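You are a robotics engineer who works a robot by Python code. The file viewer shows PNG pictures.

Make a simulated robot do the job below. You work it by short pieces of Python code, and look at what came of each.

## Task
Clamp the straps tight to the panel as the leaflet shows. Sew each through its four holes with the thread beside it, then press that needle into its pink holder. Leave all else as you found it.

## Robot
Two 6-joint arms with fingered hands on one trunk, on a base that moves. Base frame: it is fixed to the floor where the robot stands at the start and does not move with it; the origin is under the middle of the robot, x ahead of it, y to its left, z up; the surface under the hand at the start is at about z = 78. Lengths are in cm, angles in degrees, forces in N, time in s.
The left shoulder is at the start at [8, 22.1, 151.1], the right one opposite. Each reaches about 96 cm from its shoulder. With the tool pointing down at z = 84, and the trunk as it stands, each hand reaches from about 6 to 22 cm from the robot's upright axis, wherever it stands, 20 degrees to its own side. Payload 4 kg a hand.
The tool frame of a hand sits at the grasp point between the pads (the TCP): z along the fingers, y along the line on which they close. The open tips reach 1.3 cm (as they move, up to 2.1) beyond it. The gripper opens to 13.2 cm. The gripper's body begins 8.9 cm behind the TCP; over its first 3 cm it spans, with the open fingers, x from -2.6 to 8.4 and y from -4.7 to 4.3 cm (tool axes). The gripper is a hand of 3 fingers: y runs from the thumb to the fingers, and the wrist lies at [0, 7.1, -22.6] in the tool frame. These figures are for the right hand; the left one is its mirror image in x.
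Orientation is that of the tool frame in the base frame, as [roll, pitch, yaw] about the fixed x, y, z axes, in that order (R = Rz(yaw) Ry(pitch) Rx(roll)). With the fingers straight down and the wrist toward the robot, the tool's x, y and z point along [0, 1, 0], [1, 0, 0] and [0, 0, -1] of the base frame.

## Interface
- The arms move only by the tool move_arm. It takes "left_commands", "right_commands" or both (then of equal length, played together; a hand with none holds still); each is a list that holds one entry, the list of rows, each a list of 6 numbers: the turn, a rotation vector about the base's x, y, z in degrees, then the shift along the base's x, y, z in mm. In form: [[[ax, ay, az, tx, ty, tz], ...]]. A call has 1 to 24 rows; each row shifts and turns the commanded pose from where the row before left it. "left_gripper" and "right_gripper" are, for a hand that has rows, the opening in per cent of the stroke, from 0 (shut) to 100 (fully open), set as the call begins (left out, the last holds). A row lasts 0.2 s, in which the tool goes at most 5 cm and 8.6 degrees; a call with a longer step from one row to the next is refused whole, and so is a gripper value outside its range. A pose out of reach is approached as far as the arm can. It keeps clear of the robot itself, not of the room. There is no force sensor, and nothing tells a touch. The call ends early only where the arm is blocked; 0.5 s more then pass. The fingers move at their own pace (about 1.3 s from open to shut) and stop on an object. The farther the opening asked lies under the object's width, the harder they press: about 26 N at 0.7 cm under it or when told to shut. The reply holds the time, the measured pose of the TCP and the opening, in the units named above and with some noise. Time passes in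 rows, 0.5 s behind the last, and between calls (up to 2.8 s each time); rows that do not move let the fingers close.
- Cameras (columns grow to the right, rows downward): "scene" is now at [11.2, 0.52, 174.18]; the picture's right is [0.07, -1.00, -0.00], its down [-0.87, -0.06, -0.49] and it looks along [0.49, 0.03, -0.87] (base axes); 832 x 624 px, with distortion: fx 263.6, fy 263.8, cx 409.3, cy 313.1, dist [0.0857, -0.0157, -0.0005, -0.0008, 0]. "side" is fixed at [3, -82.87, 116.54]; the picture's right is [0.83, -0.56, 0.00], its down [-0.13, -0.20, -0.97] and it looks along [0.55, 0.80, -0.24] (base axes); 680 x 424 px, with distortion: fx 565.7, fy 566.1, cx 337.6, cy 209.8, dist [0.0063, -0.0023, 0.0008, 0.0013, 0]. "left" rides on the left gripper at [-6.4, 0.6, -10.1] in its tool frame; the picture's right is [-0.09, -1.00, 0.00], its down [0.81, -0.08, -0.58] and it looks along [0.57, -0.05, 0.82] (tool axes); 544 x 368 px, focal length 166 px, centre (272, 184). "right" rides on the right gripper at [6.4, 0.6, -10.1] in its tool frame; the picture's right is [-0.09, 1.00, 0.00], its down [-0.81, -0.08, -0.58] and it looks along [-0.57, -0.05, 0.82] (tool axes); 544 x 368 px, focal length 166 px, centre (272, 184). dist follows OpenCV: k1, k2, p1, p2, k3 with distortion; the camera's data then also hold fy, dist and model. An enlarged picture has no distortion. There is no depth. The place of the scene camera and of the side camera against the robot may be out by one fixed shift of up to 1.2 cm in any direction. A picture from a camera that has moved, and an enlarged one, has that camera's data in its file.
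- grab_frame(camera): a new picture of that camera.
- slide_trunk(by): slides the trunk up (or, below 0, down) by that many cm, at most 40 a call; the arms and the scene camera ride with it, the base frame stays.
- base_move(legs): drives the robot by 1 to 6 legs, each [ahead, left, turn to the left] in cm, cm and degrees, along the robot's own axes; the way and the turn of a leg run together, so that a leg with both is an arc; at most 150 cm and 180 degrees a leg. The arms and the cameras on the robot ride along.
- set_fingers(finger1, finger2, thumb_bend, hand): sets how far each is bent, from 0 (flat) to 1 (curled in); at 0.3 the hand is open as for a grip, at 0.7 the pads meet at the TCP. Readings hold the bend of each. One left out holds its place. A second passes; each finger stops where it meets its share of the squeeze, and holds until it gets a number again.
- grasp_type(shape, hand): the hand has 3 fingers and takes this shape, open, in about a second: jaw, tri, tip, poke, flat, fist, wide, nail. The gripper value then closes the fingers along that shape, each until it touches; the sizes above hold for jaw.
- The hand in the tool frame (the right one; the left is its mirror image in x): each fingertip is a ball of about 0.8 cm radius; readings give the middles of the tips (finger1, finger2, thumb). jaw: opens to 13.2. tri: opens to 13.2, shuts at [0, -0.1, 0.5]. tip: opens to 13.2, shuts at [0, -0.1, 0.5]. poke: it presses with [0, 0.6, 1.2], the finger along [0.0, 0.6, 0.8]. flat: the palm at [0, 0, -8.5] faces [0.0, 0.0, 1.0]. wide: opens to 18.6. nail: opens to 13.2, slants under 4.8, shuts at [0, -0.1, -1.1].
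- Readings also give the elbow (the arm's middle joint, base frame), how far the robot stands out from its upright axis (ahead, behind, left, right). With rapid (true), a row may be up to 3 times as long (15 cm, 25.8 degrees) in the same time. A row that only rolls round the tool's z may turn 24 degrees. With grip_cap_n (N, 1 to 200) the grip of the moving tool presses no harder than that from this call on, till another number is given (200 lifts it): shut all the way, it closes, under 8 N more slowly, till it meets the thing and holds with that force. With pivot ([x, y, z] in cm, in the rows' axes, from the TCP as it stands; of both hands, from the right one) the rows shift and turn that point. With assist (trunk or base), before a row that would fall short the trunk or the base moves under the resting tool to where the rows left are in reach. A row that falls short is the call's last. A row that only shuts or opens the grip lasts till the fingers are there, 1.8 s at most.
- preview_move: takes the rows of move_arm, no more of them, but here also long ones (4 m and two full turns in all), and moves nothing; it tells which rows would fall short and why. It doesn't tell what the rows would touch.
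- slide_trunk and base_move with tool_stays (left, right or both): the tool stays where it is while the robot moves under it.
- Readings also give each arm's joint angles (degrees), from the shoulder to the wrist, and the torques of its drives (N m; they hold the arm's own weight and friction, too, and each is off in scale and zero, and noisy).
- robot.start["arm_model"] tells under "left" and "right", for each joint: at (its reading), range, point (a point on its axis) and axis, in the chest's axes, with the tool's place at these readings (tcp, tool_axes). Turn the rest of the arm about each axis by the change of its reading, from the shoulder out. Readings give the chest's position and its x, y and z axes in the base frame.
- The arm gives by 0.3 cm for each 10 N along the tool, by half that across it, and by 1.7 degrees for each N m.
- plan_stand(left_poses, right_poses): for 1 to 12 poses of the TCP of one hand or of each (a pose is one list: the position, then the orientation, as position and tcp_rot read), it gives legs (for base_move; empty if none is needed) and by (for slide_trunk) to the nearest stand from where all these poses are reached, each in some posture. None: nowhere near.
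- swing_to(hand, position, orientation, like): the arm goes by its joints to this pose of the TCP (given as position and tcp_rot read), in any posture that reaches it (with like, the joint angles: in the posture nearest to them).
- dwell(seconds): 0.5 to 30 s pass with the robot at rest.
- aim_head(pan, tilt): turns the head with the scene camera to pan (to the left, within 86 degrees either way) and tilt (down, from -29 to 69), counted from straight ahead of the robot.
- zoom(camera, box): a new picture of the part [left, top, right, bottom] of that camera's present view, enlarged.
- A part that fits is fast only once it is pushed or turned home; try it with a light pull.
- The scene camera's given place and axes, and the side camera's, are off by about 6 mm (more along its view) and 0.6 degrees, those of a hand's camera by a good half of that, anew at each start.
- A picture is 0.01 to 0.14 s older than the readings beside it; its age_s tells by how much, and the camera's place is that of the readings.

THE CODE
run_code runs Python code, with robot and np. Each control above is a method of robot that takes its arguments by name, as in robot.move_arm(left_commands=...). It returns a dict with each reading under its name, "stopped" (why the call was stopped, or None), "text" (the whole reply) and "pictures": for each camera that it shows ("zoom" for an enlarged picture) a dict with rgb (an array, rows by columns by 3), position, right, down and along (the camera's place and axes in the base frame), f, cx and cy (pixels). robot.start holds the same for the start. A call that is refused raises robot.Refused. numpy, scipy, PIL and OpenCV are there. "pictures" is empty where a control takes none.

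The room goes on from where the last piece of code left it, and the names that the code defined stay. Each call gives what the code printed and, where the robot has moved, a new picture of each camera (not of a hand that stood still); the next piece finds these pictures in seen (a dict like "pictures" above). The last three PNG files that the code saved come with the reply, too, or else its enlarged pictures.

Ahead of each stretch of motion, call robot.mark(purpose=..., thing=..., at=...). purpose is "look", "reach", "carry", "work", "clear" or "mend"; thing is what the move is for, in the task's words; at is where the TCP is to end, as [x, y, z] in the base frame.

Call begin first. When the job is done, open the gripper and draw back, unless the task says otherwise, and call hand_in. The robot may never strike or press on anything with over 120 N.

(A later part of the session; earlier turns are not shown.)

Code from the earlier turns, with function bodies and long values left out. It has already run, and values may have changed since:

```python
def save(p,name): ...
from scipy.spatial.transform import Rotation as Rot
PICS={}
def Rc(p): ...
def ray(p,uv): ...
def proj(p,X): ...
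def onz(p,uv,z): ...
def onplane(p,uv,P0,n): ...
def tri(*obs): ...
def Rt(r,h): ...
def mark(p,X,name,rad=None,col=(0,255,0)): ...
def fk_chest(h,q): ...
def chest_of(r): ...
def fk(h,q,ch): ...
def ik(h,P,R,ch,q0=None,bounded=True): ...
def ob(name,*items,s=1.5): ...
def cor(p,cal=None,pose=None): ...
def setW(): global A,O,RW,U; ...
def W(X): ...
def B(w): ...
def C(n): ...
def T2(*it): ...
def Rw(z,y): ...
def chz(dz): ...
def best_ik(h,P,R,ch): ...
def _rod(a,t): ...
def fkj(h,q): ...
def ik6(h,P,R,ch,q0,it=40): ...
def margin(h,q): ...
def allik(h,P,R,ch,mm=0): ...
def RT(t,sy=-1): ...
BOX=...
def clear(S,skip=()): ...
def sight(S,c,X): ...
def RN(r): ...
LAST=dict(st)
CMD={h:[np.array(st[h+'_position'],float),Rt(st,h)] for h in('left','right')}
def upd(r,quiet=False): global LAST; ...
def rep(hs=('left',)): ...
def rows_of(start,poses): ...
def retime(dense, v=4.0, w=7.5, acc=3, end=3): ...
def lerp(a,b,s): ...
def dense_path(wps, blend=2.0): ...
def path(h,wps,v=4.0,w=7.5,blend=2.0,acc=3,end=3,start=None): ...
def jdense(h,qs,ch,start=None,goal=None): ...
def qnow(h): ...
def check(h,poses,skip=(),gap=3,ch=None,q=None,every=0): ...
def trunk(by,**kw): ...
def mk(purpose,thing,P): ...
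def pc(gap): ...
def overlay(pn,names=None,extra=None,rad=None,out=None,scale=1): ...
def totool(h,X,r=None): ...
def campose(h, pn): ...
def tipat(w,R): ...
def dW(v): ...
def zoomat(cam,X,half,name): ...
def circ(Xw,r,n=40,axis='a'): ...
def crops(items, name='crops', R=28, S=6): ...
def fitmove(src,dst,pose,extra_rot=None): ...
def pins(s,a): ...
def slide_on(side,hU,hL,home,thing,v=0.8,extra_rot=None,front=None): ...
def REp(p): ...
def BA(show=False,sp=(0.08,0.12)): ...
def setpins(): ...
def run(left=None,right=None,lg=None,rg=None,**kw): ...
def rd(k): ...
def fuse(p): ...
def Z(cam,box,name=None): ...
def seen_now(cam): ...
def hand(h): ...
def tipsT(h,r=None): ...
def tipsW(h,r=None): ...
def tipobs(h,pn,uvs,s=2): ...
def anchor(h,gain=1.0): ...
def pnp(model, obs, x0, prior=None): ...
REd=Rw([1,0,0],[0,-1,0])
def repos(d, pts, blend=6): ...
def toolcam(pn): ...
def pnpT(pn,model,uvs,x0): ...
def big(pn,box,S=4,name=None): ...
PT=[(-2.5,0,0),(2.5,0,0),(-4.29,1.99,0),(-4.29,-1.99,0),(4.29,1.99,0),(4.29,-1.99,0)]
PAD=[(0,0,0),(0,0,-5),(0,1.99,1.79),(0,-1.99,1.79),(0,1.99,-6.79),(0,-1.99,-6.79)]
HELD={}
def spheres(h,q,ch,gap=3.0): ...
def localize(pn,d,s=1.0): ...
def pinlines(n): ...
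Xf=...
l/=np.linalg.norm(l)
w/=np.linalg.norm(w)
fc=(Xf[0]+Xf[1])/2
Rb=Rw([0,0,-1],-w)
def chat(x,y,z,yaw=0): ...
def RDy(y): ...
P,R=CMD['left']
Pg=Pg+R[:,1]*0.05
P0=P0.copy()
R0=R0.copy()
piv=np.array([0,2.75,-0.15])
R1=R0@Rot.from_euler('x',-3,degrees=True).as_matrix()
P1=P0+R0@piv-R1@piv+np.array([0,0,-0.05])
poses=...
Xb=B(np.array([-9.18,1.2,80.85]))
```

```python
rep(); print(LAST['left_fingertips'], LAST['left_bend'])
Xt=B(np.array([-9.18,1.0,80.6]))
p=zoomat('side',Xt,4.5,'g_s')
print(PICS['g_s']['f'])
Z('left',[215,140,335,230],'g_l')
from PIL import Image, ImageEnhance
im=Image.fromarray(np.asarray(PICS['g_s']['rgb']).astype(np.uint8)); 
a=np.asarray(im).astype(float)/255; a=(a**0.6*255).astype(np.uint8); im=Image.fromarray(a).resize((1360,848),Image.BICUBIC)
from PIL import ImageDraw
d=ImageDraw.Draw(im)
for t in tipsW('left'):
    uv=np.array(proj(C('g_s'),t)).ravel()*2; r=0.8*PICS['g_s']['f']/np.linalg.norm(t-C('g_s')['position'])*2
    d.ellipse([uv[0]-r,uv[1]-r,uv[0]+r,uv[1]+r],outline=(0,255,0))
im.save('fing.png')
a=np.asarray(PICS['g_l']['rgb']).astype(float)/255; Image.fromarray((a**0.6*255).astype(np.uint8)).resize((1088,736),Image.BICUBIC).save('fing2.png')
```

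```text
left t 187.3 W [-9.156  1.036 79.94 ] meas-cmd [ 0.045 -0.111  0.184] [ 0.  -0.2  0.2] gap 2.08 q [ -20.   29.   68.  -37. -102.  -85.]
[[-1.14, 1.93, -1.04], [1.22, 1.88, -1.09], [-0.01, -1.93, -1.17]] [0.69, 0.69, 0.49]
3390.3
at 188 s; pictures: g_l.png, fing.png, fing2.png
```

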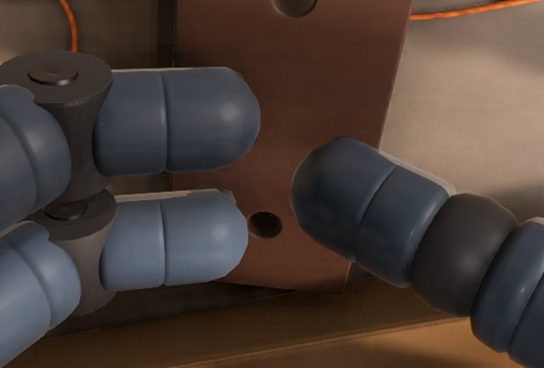

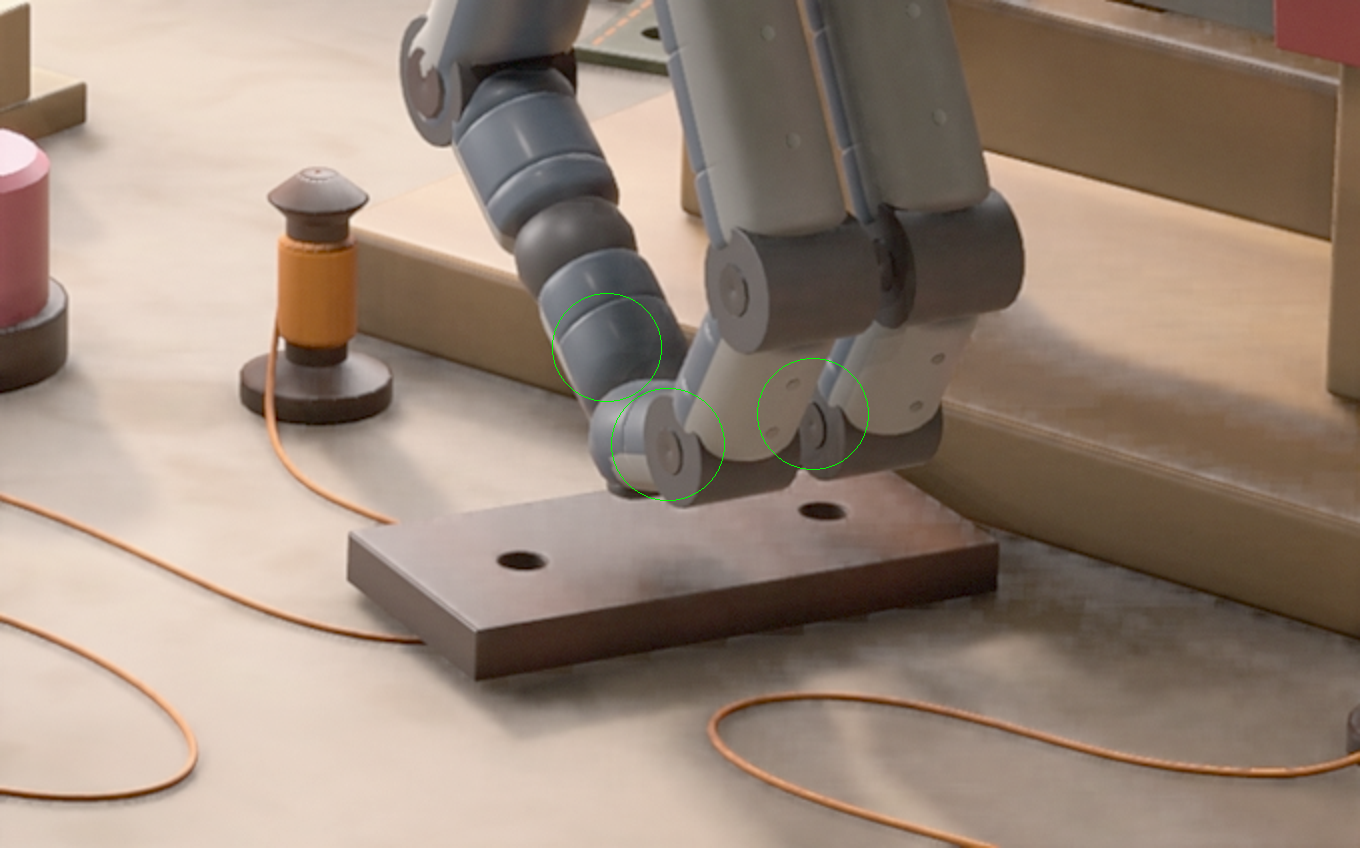

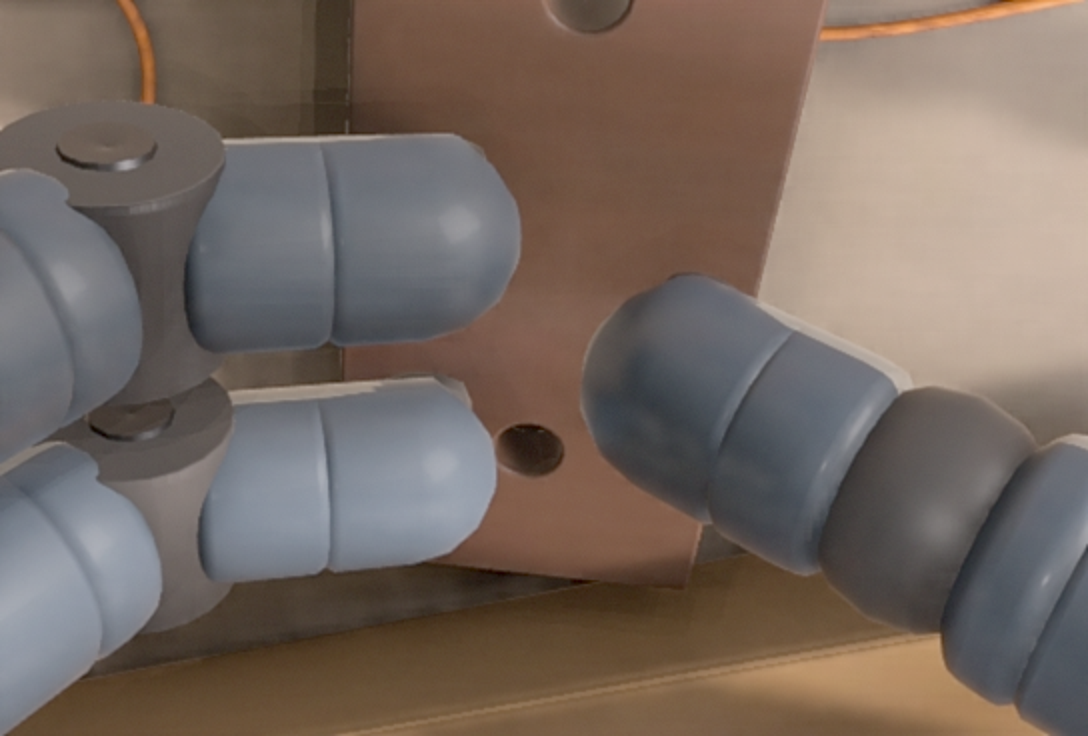

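```python
p=C('g_s')
for nm,uv in dict(NL=(348,532),NR=(477,629),FR=(997,543),h1=(521,560),h2=(823,511)).items():
    print(nm,[np.round(W(onz(p,(uv[0]/2,uv[1]/2),z)),2) for z in (78.8,78.9)])
for nm,uv in dict(NLb=(348,580),NRb=(477,680),FRb=(997,590)).items():
    print(nm,[np.round(W(onz(p,(uv[0]/2,uv[1]/2),z)),2) for z in (78.0,78.1,78.2)])
print(fc,l,w,Xf)
print(PAD,PT)
print(BOX.keys() if isinstance(BOX,dict) else BOX)
print(HELD)
```

```text
NL [array([-12.16,   4.71,  78.8 ]), array([-12.35,   4.55,  78.9 ])]
NR [array([-13.66,   1.07,  78.8 ]), array([-13.85,   0.93,  78.9 ])]
FR [array([-6.14, -2.48, 78.8 ]), array([-6.34, -2.61, 78.9 ])]
h1 [array([-11.29,   2.19,  78.8 ]), array([-11.48,   2.04,  78.9 ])]
h2 [array([-6.85,  0.11, 78.8 ]), array([-7.05, -0.04, 78.9 ])]
NLb [array([-12.06,   4.78,  78.  ]), array([-12.24,   4.63,  78.1 ]), array([-12.42,   4.48,  78.2 ])]
NRb [array([-13.6 ,   1.11,  78.  ]), array([-13.78,   0.97,  78.1 ]), array([-13.96,   0.82,  78.2 ])]
FRb [array([-5.98, -2.39, 78.  ]), array([-6.18, -2.53, 78.1 ]), array([-6.38, -2.67, 78.2 ])]
[-9.177  1.204 78.845] [ 0.922 -0.386 -0.02 ] [ 0.385  0.923 -0.013] [[ -6.871   0.24   78.796]
 [-11.484   2.168  78.894]
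 [ -4.453   1.386  78.735]
 [ -5.987  -2.286  78.787]
 [-12.368   4.694  78.903]
 [-13.902   1.022  78.954]]
[(0, 0, 0), (0, 0, -5), (0, 1.99, 1.79), (0, -1.99, 1.79), (0, 1.99, -6.79), (0, -1.99, -6.79)] [(-2.5, 0, 0), (2.5, 0, 0), (-4.29, 1.99, 0), (-4.29, -1.99, 0), (4.29, 1.99, 0), (4.29, -1.99, 0)]
dict_keys(['table', 'standbase', 'postL', 'postR', 'shelf', 'holdL', 'holdR', 'spoolL', 'spoolR', 'rack', 'wall', 'gL', 'gR', 'pan', 'sR', 'sL', 'nuts', 'redR', 'redL'])
{'left': None}
at 188 s; pictures: none, as the robot has not moved
```

```python
Pup=B(np.array([-9.18,1.2,83.2]))
ps=path('left',[(Pup,Rb)],v=1.5)
print(len(ps)); print(check('left',ps,skip=('table',),gap=13))
mk('mend','brown bar',B(np.array([-9.2,1.15,79.3])))
run(left=ps)
r=robot.grasp_type(shape='jaw',hand='left'); upd(r)
Ph=B(np.array([-9.18,1.2,79.75]))
ps=[(Pup,Rb)]*3+path('left',[(Ph,Rb)],v=1.0)
run(left=ps,lg=pc(4.8))
rep(); print([W(t) for t in tipsW('left')]); print(LAST['left_fingertips'])
Xt=B(np.array([-9.18,1.0,79.6]))
zoomat('side',Xt,6,'g_s'); Z('left',[136,60,408,244],'g_l')
```

```text
5
left 5 rows; ikerr 0.0 joint margin (np.float64(9.6), 4, array([ -21.,   30.,   70.,  -41., -105.,  -87.])) max step 2 end q [ -21.   30.   70.  -41. -105.  -87.] 
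   clear [(-0.4, 'spoolL', 'tip', 0), (0.7, 'standbase', 'tip', 0), (1.6, 'sR', 'wrist', 0), (1.8, 'redL', 'finger', 3)]
[ -20.922   30.179   69.8    -40.6   -105.356  -87.241]
left t 194.1 W [-9.122  1.09  79.69 ] meas-cmd [ 0.058 -0.11  -0.06 ] [0.1 0.3 0.2] gap 4.81 q [ -21.   30.   66.  -40. -102.  -84.]
[array([-11.409,  -1.417,  79.169]), array([-9.137, -2.205, 79.308]), array([-7.796,  4.176, 79.378])]
[[-1.11, 3.25, 0.57], [1.17, 3.11, 0.42], [-0.08, -3.3, 0.36]]
at 194 s; pictures: scene, left, side, g_s.png, g_l.png
```

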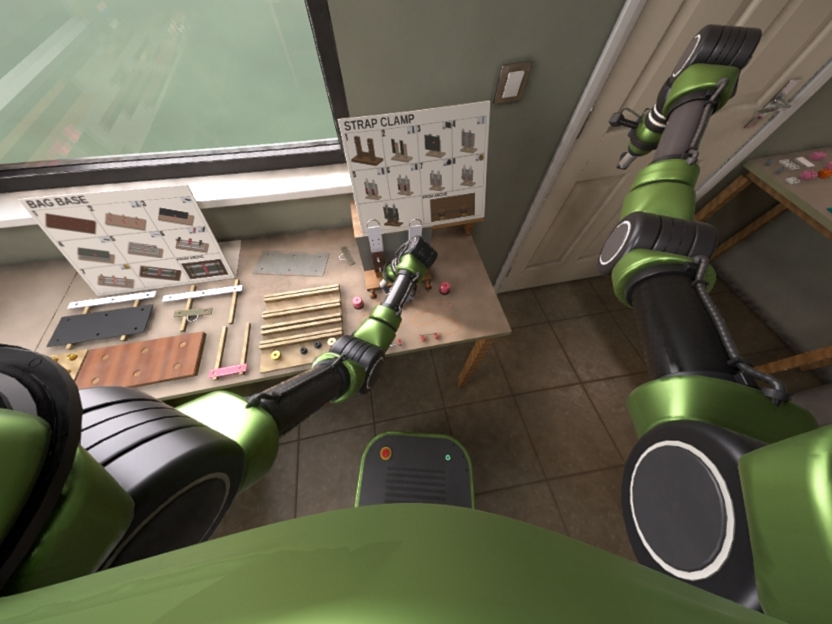

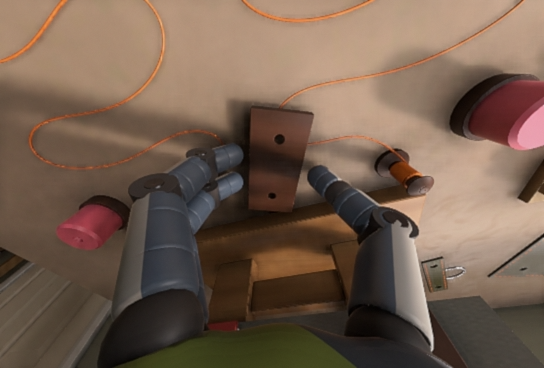

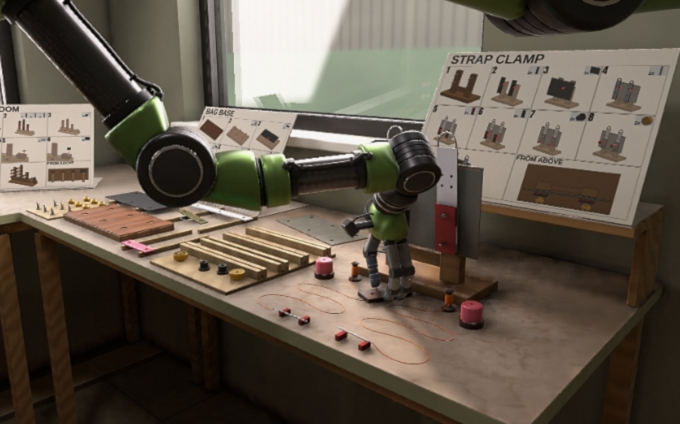

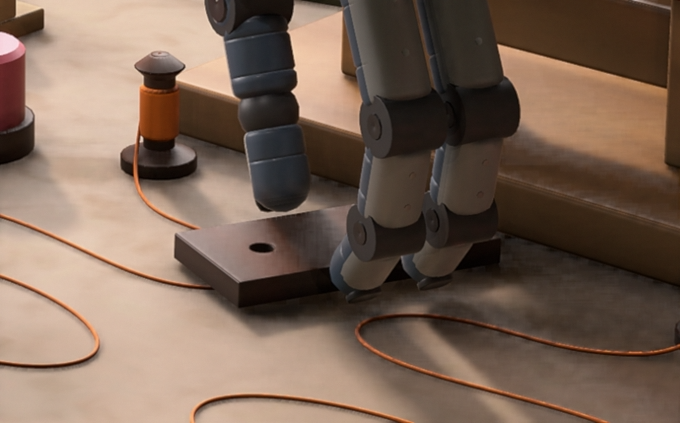

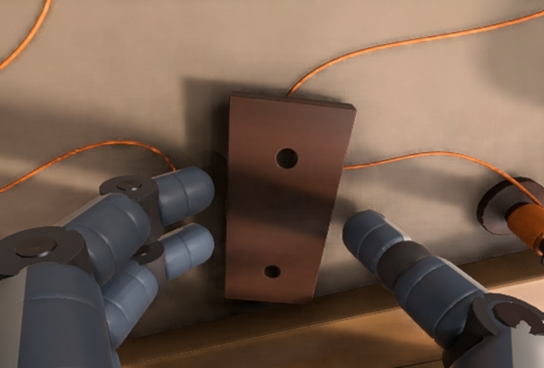

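```python
Xt=B(np.array([-9.3,0.6,79.2]))
zoomat('side',Xt,4.0,'g_s')
a=np.asarray(PICS['g_s']['rgb']).astype(float)/255; a=(a**0.55*255).astype(np.uint8); im=Image.fromarray(a).resize((1360,848),Image.BICUBIC)
d=ImageDraw.Draw(im)
P,R=CMD['left']
for t in [(-1.17,3.2,0.48),(1.17,3.2,0.48),(0,-3.28,0.38)]:
    t=P+R@np.array(t)
    uv=np.array(proj(C('g_s'),t)).ravel()*2; r=0.8*PICS['g_s']['f']/np.linalg.norm(t-C('g_s')['position'])*2
    d.ellipse([uv[0]-r,uv[1]-r,uv[0]+r,uv[1]+r],outline=(0,255,0))
    t2=t.copy(); t2[2]=78.0; uv=np.array(proj(C('g_s'),t2)).ravel()*2; d.ellipse([uv[0]-2,uv[1]-2,uv[0]+2,uv[1]+2],outline=(255,0,0))
im.save('fing.png')
```

```text
at 194 s; pictures: g_s.png, fing.png
```

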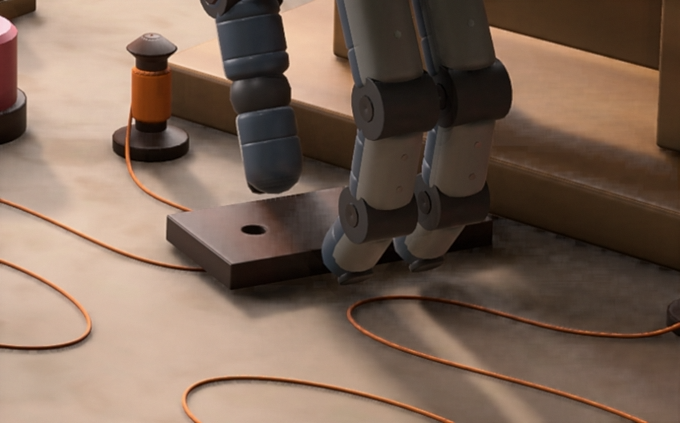

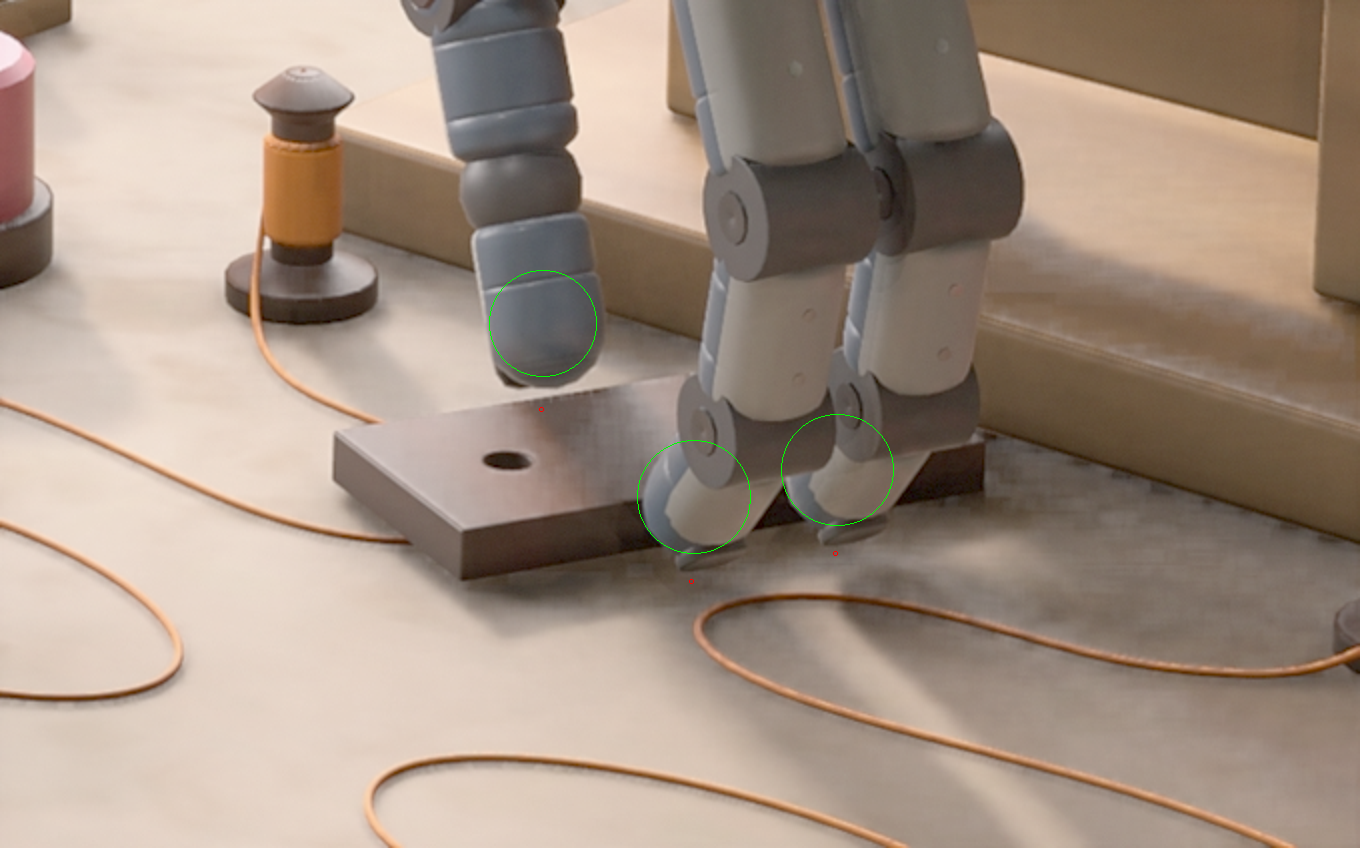

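```python
P0,R0=CMD['left']; P0=P0.copy(); R0=R0.copy()
piv=np.array([0,3.2,1.3])
R1=R0@Rot.from_euler('x',-1.0,degrees=True).as_matrix()
P1=P0+R0@piv-R1@piv+np.array([0,0,-0.5])+dW(np.array([-0.04,-0.1,0]))
mk('mend','brown bar',P1)
run(left=[lerp((P0,R0),(P1,R1),0.6),(P1,R1)])
rep(); print(LAST['left_fingertips'])
run(left=[(P1,R1)]*4,lg=0,grip_cap_n=4)
rep(); print([W(t) for t in tipsW('left')]); print(LAST['left_fingertips'],LAST['left_joint torques'])
def fingpic(Xw,half=4.0,tips=None,h='left',name='fing.png'):
    zoomat('side',B(np.array(Xw)),half,'g_s')
    a=np.asarray(PICS['g_s']['rgb']).astype(float)/255; a=(a**0.55*255).astype(np.uint8); im=Image.fromarray(a).resize((1360,848),Image.BICUBIC)
    d=ImageDraw.Draw(im)
    P,R=CMD[h]
    for t in (tips or LAST[h+'_fingertips']):
        t=P+R@np.array(t)
        uv=np.array(proj(C('g_s'),t)).ravel()*2; r=0.8*PICS['g_s']['f']/np.linalg.norm(t-C('g_s')['position'])*2
        d.ellipse([uv[0]-r,uv[1]-r,uv[0]+r,uv[1]+r],outline=(0,255,0))
    im.save(name)
Z('left',[136,60,408,244],'g_l')
fingpic([-9.3,0.6,79.2])
```

```text
left t 194.8 W [-9.144  1.126 79.46 ] meas-cmd [0.067 0.005 0.266] [ 0.3 -0.1  0.2] gap 4.8 q [ -21.   29.   66.  -39. -101.  -84.]
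[[-1.11, 3.25, 0.57], [1.17, 3.11, 0.42], [-0.08, -3.3, 0.36]]
left t 196.4 W [-8.992  1.16  79.48 ] meas-cmd [0.22  0.04  0.286] [ 0.4 -0.2  0.3] gap 3.67 q [ -21.   30.   65.  -39. -101.  -83.]
[array([-11.044,  -0.627,  79.011]), array([-8.829, -1.551, 78.981]), array([-7.879,  3.899, 79.061])]
[[-1.14, 2.48, 0.55], [1.24, 2.49, 0.58], [0.04, -2.91, 0.45]] [3.47, 14.79, 0.64, 6.71, 0.31, 0.32, -0.04]
at 196 s; pictures: scene, left, side, g_l.png, g_s.png, fing.png
```

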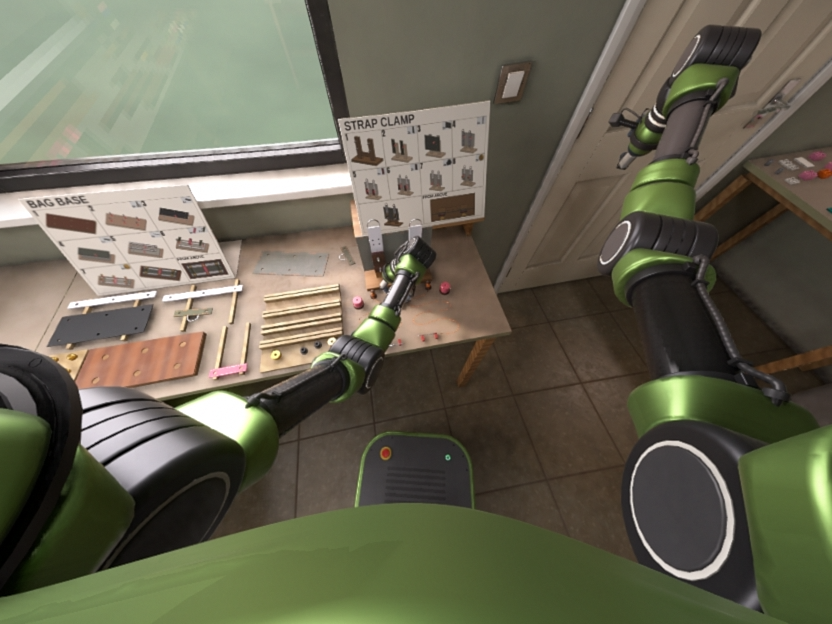

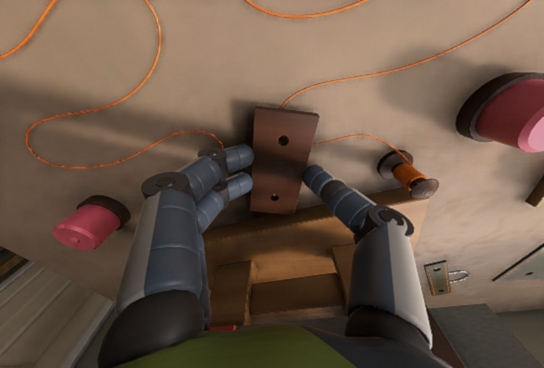

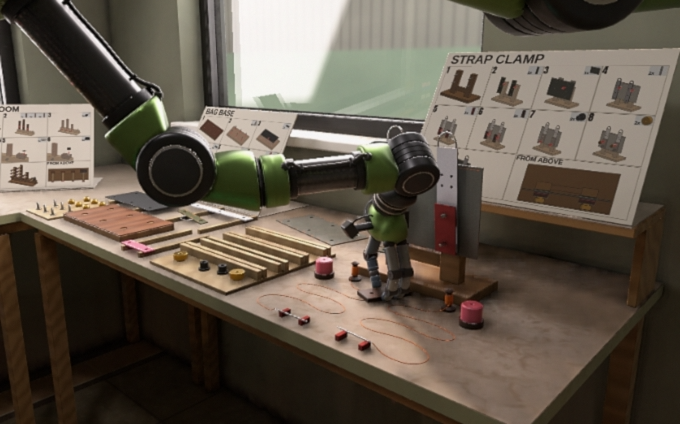

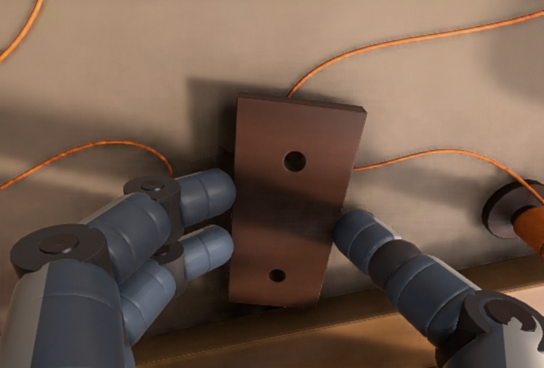

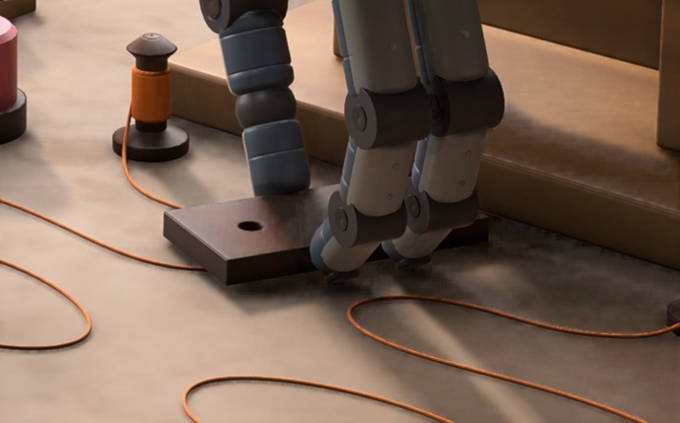

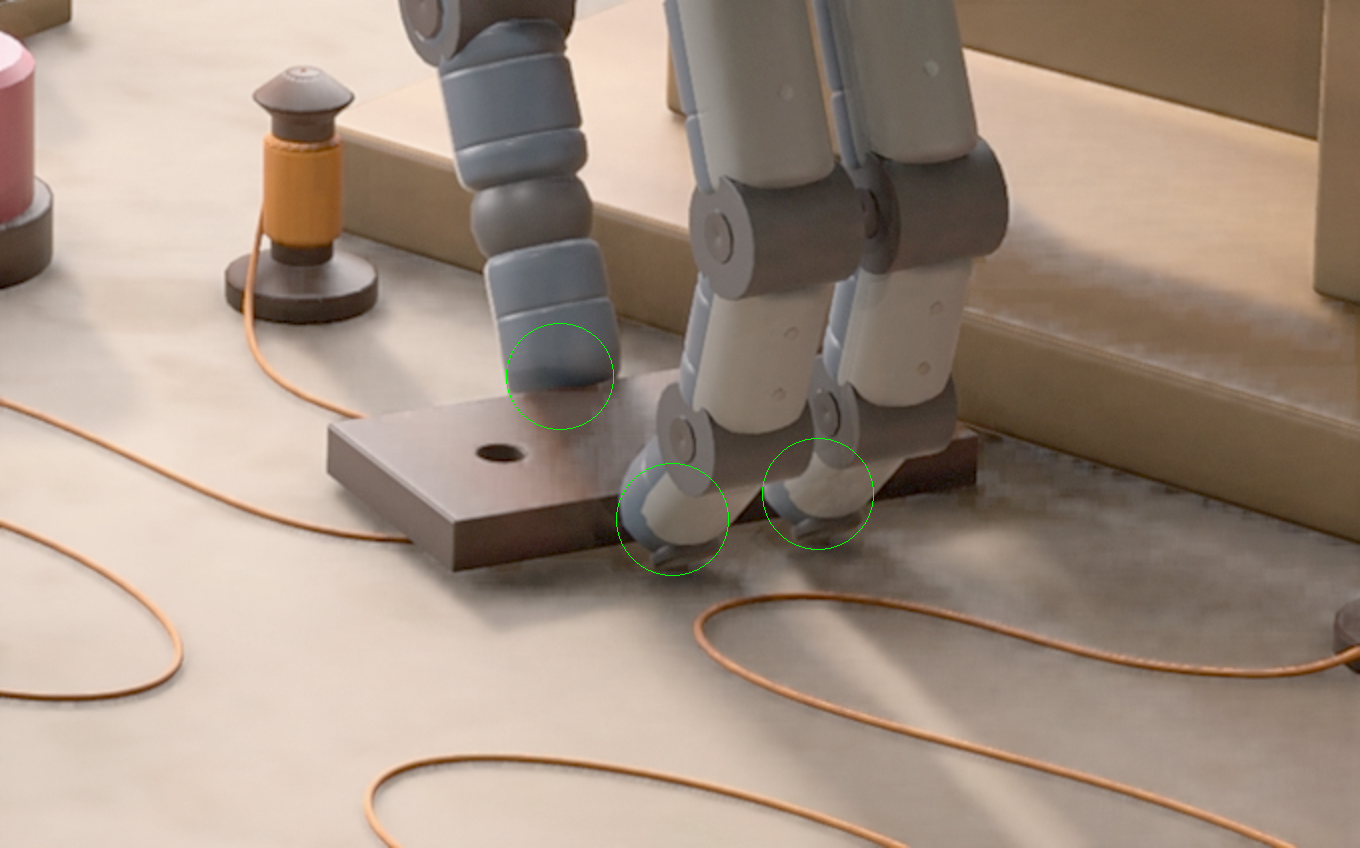

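```python
P1,R1=CMD['left']; P1=P1.copy(); R1=R1.copy()
mk('mend','brown bar',P1+[0,0,1.3])
run(left=[(P1+[0,0,dz],R1) for dz in (0.12,0.22,0.3,0.4,0.6,0.9,1.3)])
rep(); print([W(t) for t in tipsW('left')]); print(LAST['left_fingertips'],LAST['left_joint torques'])
Z('left',[136,60,408,244],'g_l')
fingpic([-9.3,0.6,80.0])
```

```text
left t 198.3 W [-8.906  1.047 80.54 ] meas-cmd [ 0.305 -0.074  0.046] [-0.1  0.1  0.2] gap 3.59 q [ -21.   29.   67.  -39. -103.  -85.]
[array([-11.01 ,  -0.794,  80.1  ]), array([-8.797, -1.723, 80.066]), array([-7.848,  3.699, 80.156])]
[[-1.14, 2.48, 0.55], [1.24, 2.49, 0.58], [-0.06, -2.88, 0.39]] [4.62, 16.27, 0.88, 8.62, -0.69, -0.14, -0.12]
at 198 s; pictures: scene, left, side, g_l.png, g_s.png, fing.png
```

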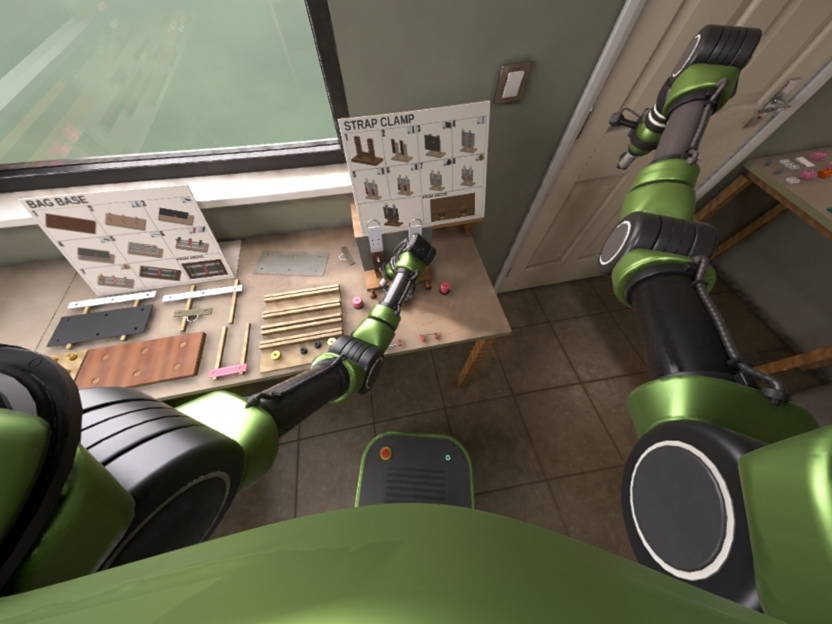

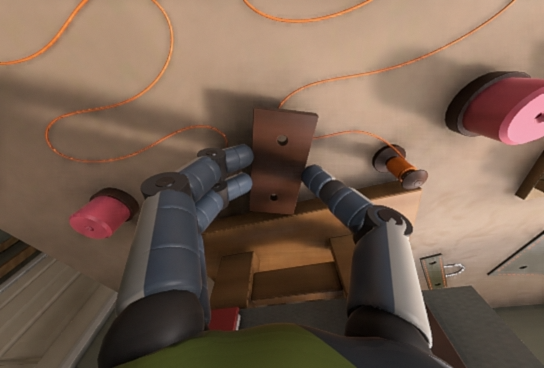

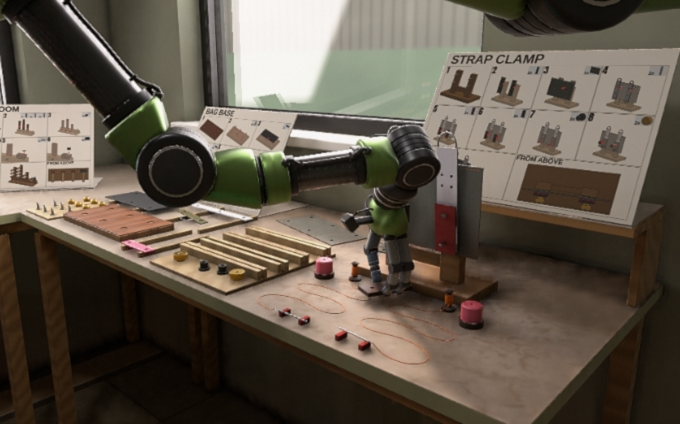

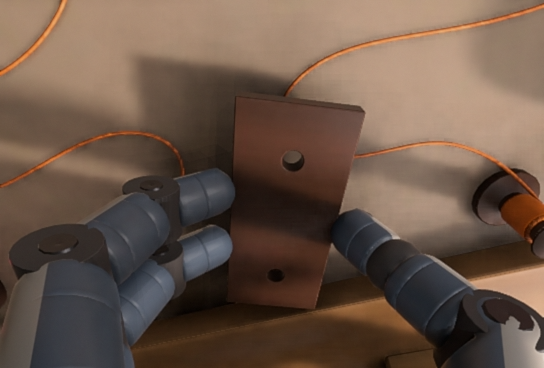

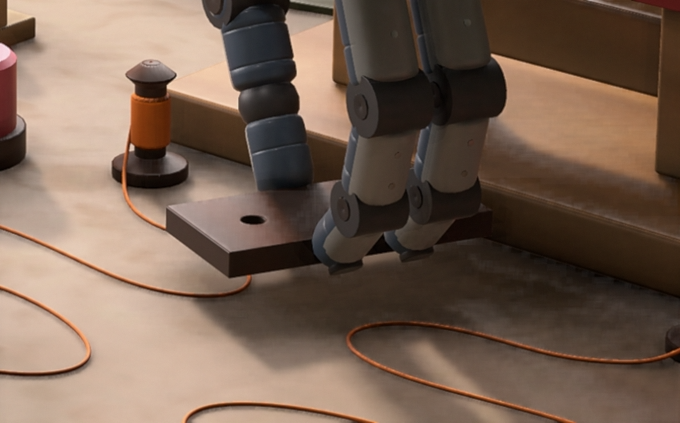

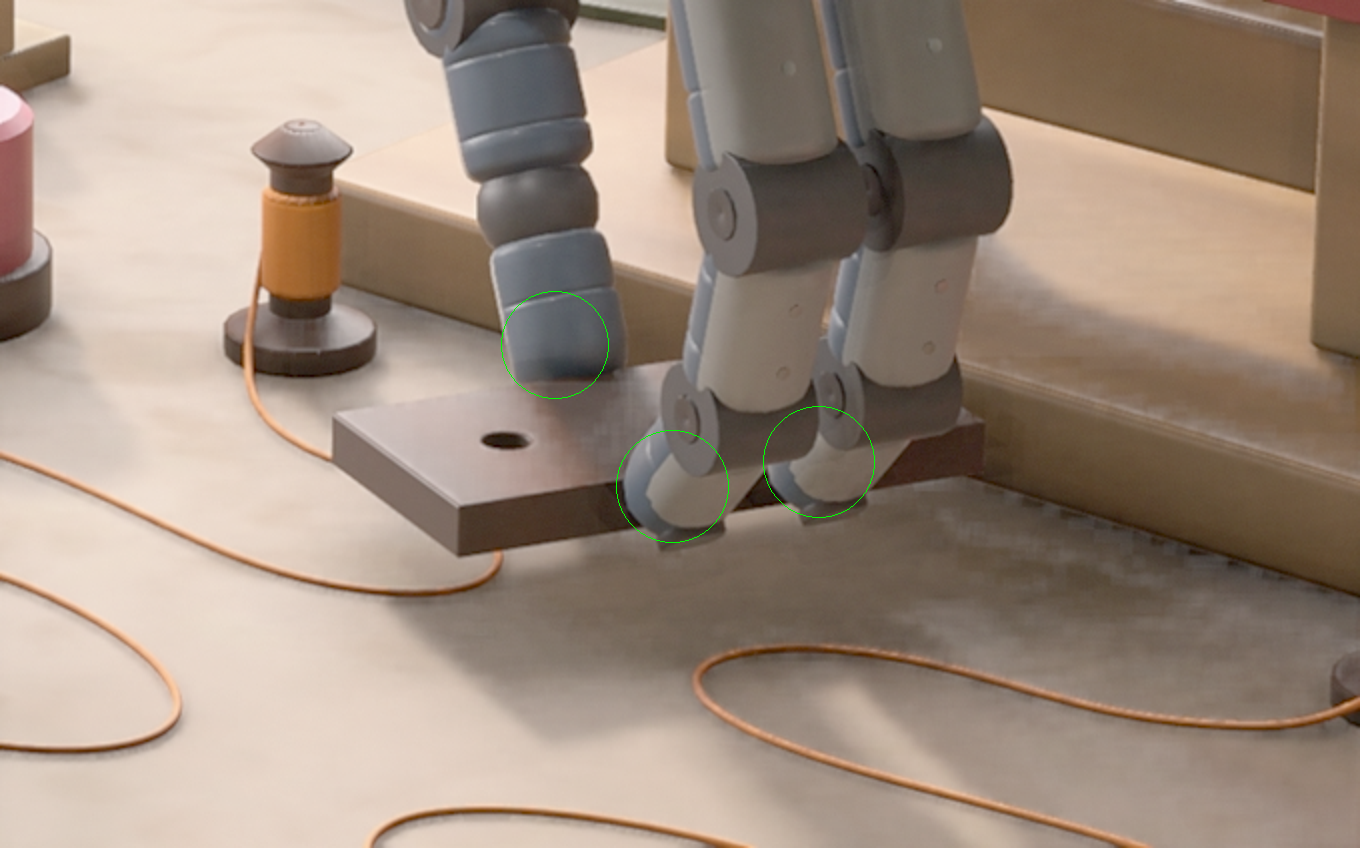

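```python
import cv2
box=[235,100,331,230]
def g(n): 
    a=np.asarray(PICS[n]['rgb']).astype(np.float32).mean(2); return (a-a.mean())/a.std()
Z('left',[222,98,342,228],'c0')
zoomat('side',B(np.array([-9.3,0.6,80.0])),4.0,'cs0')
r=robot.dwell(seconds=1.5); upd(r); rep(); print(LAST['left_fingertips'])
Z('left',[222,98,342,228],'c1')
zoomat('side',B(np.array([-9.3,0.6,80.0])),4.0,'cs1')
def shift(n0,n1,bx):
    a=g(n0)[bx[1]:bx[3],bx[0]:bx[2]]; b=g(n1)[bx[1]:bx[3],bx[0]:bx[2]]
    M=np.eye(2,3,dtype=np.float32)
    cc,M=cv2.findTransformECC(a,b,M,cv2.MOTION_TRANSLATION,(3,200,1e-7),None,3)
    return np.round(M[:,2],2),round(cc,3)
for nm,bx in dict(NL=(150,190,200,250),NR=(205,235,260,290),hole=(225,205,280,235),fing=(335,170,390,240)).items():
    print(nm,shift('cs0','cs1',bx))
```

```text
left t 199.8 W [-8.936  1.054 80.53 ] meas-cmd [ 0.276 -0.067  0.036] [-0.1  0.1  0.2] gap 3.59 q [ -21.   29.   67.  -39. -103.  -85.]
[[-1.14, 2.48, 0.55], [1.24, 2.49, 0.58], [-0.06, -2.88, 0.39]]
NL (array([-0.72,  0.16], dtype=float32), 0.997)
NR (array([-0.52,  0.48], dtype=float32), 0.998)
hole (array([-0.59,  0.41], dtype=float32), 0.998)
fing (array([-0.61,  0.33], dtype=float32), 0.994)
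at 200 s; pictures: scene, side, cs0.png, c1.png, cs1.png
```

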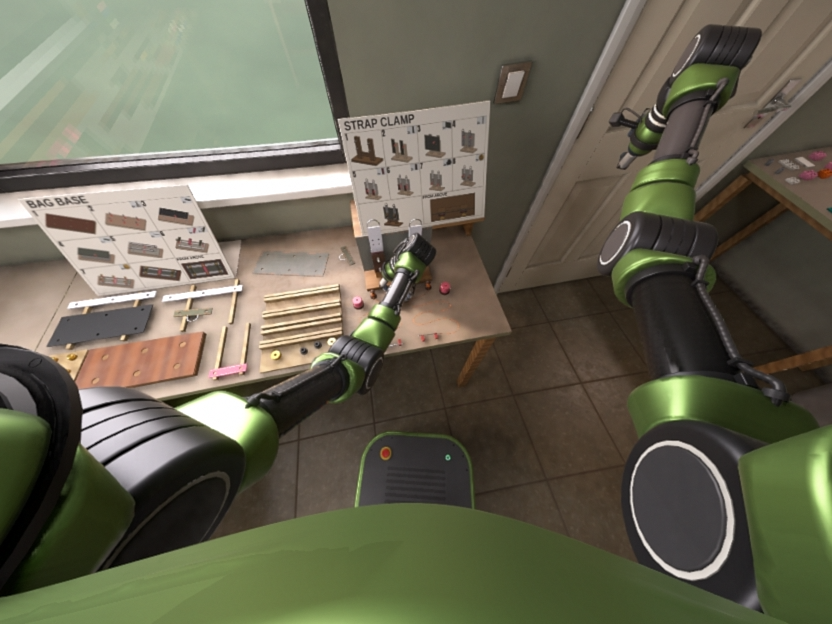

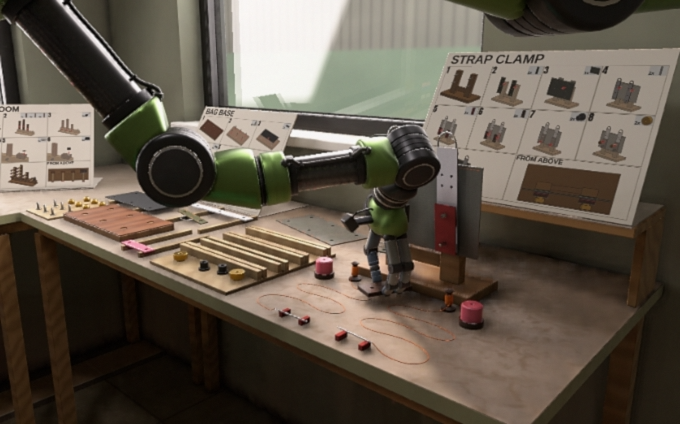

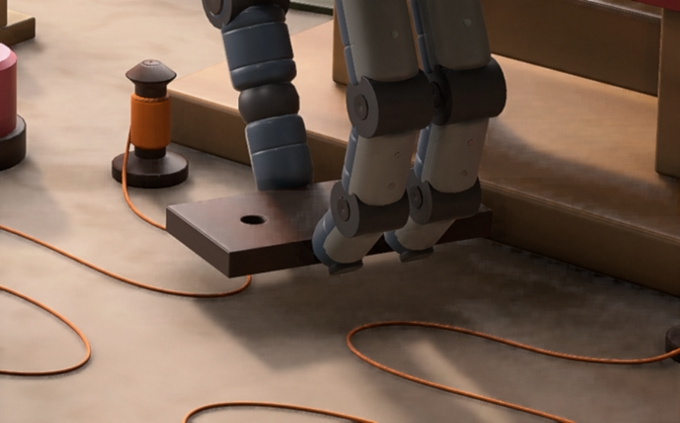

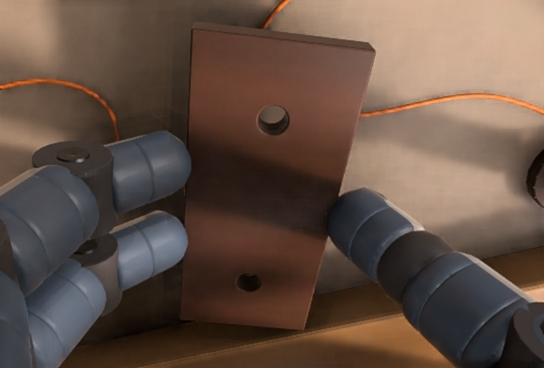

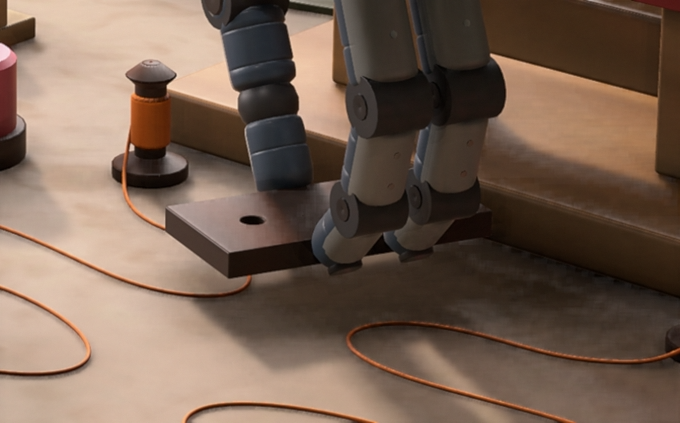

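```python
tc=toolcam('c1'); print({k:(np.round(v,3) if k!='rgb' else None) for k,v in tc.items() if k in ('position','right','down','along','f','cx','cy')})
uvs=[(273.5,119.5),(248,282),(193,28),(375,51),(180,320),(305,330)]
xb=pnpT('c1',PT,uvs,[0,-0.2,0.6,0,0,0]); print(xb)
print(np.round(REd,3), np.round(RW.T@REd,3))
print(pins('R',-3.52))
p=C('cs1')
Pm,Rm=hand('left')
for nm,uv in dict(NL=(333,412),NR=(459,505),FR=(983,419),h1=(504,440)).items():
    print(nm,[np.round(Rm.T@(onz(p,(uv[0]/2,uv[1]/2),z)-Pm),2) for z in (79.85,79.95,80.05)])
```

```text
{'position': array([ -6.448,   0.924, -10.164]), 'right': array([-0.096, -0.995, -0.   ]), 'down': array([ 0.814, -0.079, -0.576]), 'along': array([ 0.573, -0.056,  0.818]), 'f': np.float64(470.1), 'cx': np.float64(243.7), 'cy': np.float64(243.4)}
tool pose [-0.011 -0.131  0.644  0.513  0.479  0.738] res 1.05
[-0.011 -0.131  0.644  0.513  0.479  0.738]
[[ 0.     0.238  0.971]
 [ 0.    -0.971  0.238]
 [ 1.     0.     0.   ]] [[ 0. -0.  1.]
 [ 0. -1.  0.]
 [ 1.  0.  0.]]
[array([-3.52 , -6.04 , 92.496]), array([-3.52 , -6.03 , 87.494])]
NL [array([-4.26, -2.33,  0.7 ]), array([-4.38, -2.1 ,  0.61]), array([-4.5 , -1.87,  0.51])]
NR [array([-4.27,  1.54,  0.78]), array([-4.39,  1.75,  0.68]), array([-4.51,  1.97,  0.59])]
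FR [array([4.14, 1.88, 0.77]), array([4.  , 2.09, 0.67]), array([3.86, 2.31, 0.58])]
h1 [array([-2.53, -0.33,  0.74]), array([-2.66, -0.11,  0.64]), array([-2.78,  0.11,  0.55])]
at 200 s; pictures: none, as the robot has not moved
```

```python
hb=np.array([-0.04,-0.15,0.65]); Rinb=Rot.from_rotvec(np.radians([0.0,0.4,0.9])).as_matrix()
Rg=REd@Rinb.T
ctr=np.array([-4.75,-6.035,89.995])
Pg=B(ctr)-Rg@hb
P0,R0=CMD['left']
def sl(s): return lerp((P0,R0),(Pg,Rg),s)[1]
wps=[(B([-9.8,0.9,82.4]),sl(0.03)),(B([-11,-2,87]),sl(0.45)),(B([-9,-5.6,89.8]),sl(0.92)),(B([-7,W(Pg)[1],W(Pg)[2]]),Rg),(Pg,Rg)]
ps=path('left',wps,v=2.5,w=6.5,acc=4,end=4)
print(len(ps)); check('left',ps,gap=3.7,every=3)
cor_=np.array([[x,y,z] for x in (-4.3,4.3) for y in (-2.15,1.85) for z in (0.65,1.4)])
for P,R in ps:
    c=np.array([W(P+R@k) for k in cor_]); i=c[:,0].argmax()
    print(np.round(W(P),1),np.round(c[i],1),round(c[:,2].min(),1))
```

```text
18
   0 [-9.4  1.1 81.1] [ -21.   29.   68.  -39. -103.  -85.] [(1.7, 'table', 'tip'), (2.4, 'redL', 'palm')]
   3 [-10.2   0.   83.8] [ -25.   22.   83.  -45. -103.  -77.] [(4.2, 'table', 'tip'), (4.7, 'redL', 'tip')]
   6 [-10.8  -1.5  86.1] [-31.  15.  91. -54. -99. -61.] [(5.9, 'redR', 'tip'), (6.1, 'redL', 'tip')]
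   9 [-10.4  -3.   87.8] [-37.  11.  90. -65. -94. -40.] [(5.4, 'redR', 'tip'), (6.0, 'spoolR', 'tip')]
   12 [-9.5 -4.6 89. ] [-41.  12.  81. -77. -93. -17.] [(4.6, 'redR', 'tip'), (5.8, 'spoolR', 'tip')]
   15 [-7.3 -6.1 90. ] [-41.  19.  62. -88. -94.   8.] [(2.5, 'redR', 'tip'), (3.1, 'table', 'cam')]
left 18 rows; ikerr 0.0 joint margin (np.float64(11.0), 1, array([ -22.,   27.,   73.,  -40., -104.,  -84.])) max step 9 end q [-39.  22.  57. -88. -93.  11.] 
   clear [(0.7, 'redR', 'tip', 17), (1.7, 'table', 'tip', 0), (2.4, 'redL', 'palm', 0), (2.4, 'sR', 'wrist', 0)]
[-9.4  1.1 81.1] [-4.6  1.4 79.7] 79.6
[-9.7  0.9 82.1] [-4.9  1.2 81. ] 80.5
[-10.    0.5  83. ] [-5.   0.9 82.2] 81.0
[-10.2   0.   83.8] [-5.2  0.5 83.6] 81.4
[-10.4  -0.5  84.6] [-5.4  0.2 84.9] 81.7
[-10.6  -1.   85.4] [-5.7 -0.2 86.2] 82.1
[-10.8  -1.5  86.1] [-6.  -0.5 87.4] 82.5
[-10.8  -2.   86.8] [-6.3 -0.9 88.6] 82.9
[-10.7  -2.5  87.3] [-6.4 -1.3 89.6] 83.2
[-10.4  -3.   87.8] [-6.4 -1.7 90.4] 83.4
[-10.1  -3.5  88.2] [-6.5 -2.  91.3] 83.7
[-9.8 -4.1 88.6] [-6.6 -2.4 92. ] 84.0
[-9.5 -4.6 89. ] [-6.7 -2.8 92.7] 84.5
[-9.2 -5.2 89.4] [-6.8 -3.2 93.4] 84.9
[-8.5 -5.7 89.8] [-6.6 -3.6 93.9] 85.4
[-7.3 -6.1 90. ] [-5.7 -3.9 94.2] 85.6
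[-6.  -6.2 90. ] [-4.6 -8.  94.4] 85.7
[-5.4 -6.2 90. ] [-4.  -8.  94.4] 85.7
at 200 s; pictures: none, as the robot has not moved
```

```python
mk('carry','brown bar',Pg)
run(left=ps)
rep(); print(LAST['left_fingertips'])
Xc=B(np.array([-4.0,-6.03,90.0]))
zoomat('side',Xc,6,'i_s'); zoomat('scene',Xc,6,'i_h'); Z('left',[222,98,342,228],'i_l')
```

```text
left t 204.1 W [-5.215 -6.233 90.24 ] meas-cmd [ 0.184 -0.049  0.198] [-0.2  0.3 -0.2] gap 3.63 q [-39.  21.  59. -88. -93.  11.]
[[-1.14, 2.48, 0.55], [1.24, 2.49, 0.58], [-0.06, -2.88, 0.39]]
at 204 s; pictures: scene, left, side, i_s.png, i_h.png, i_l.png
```

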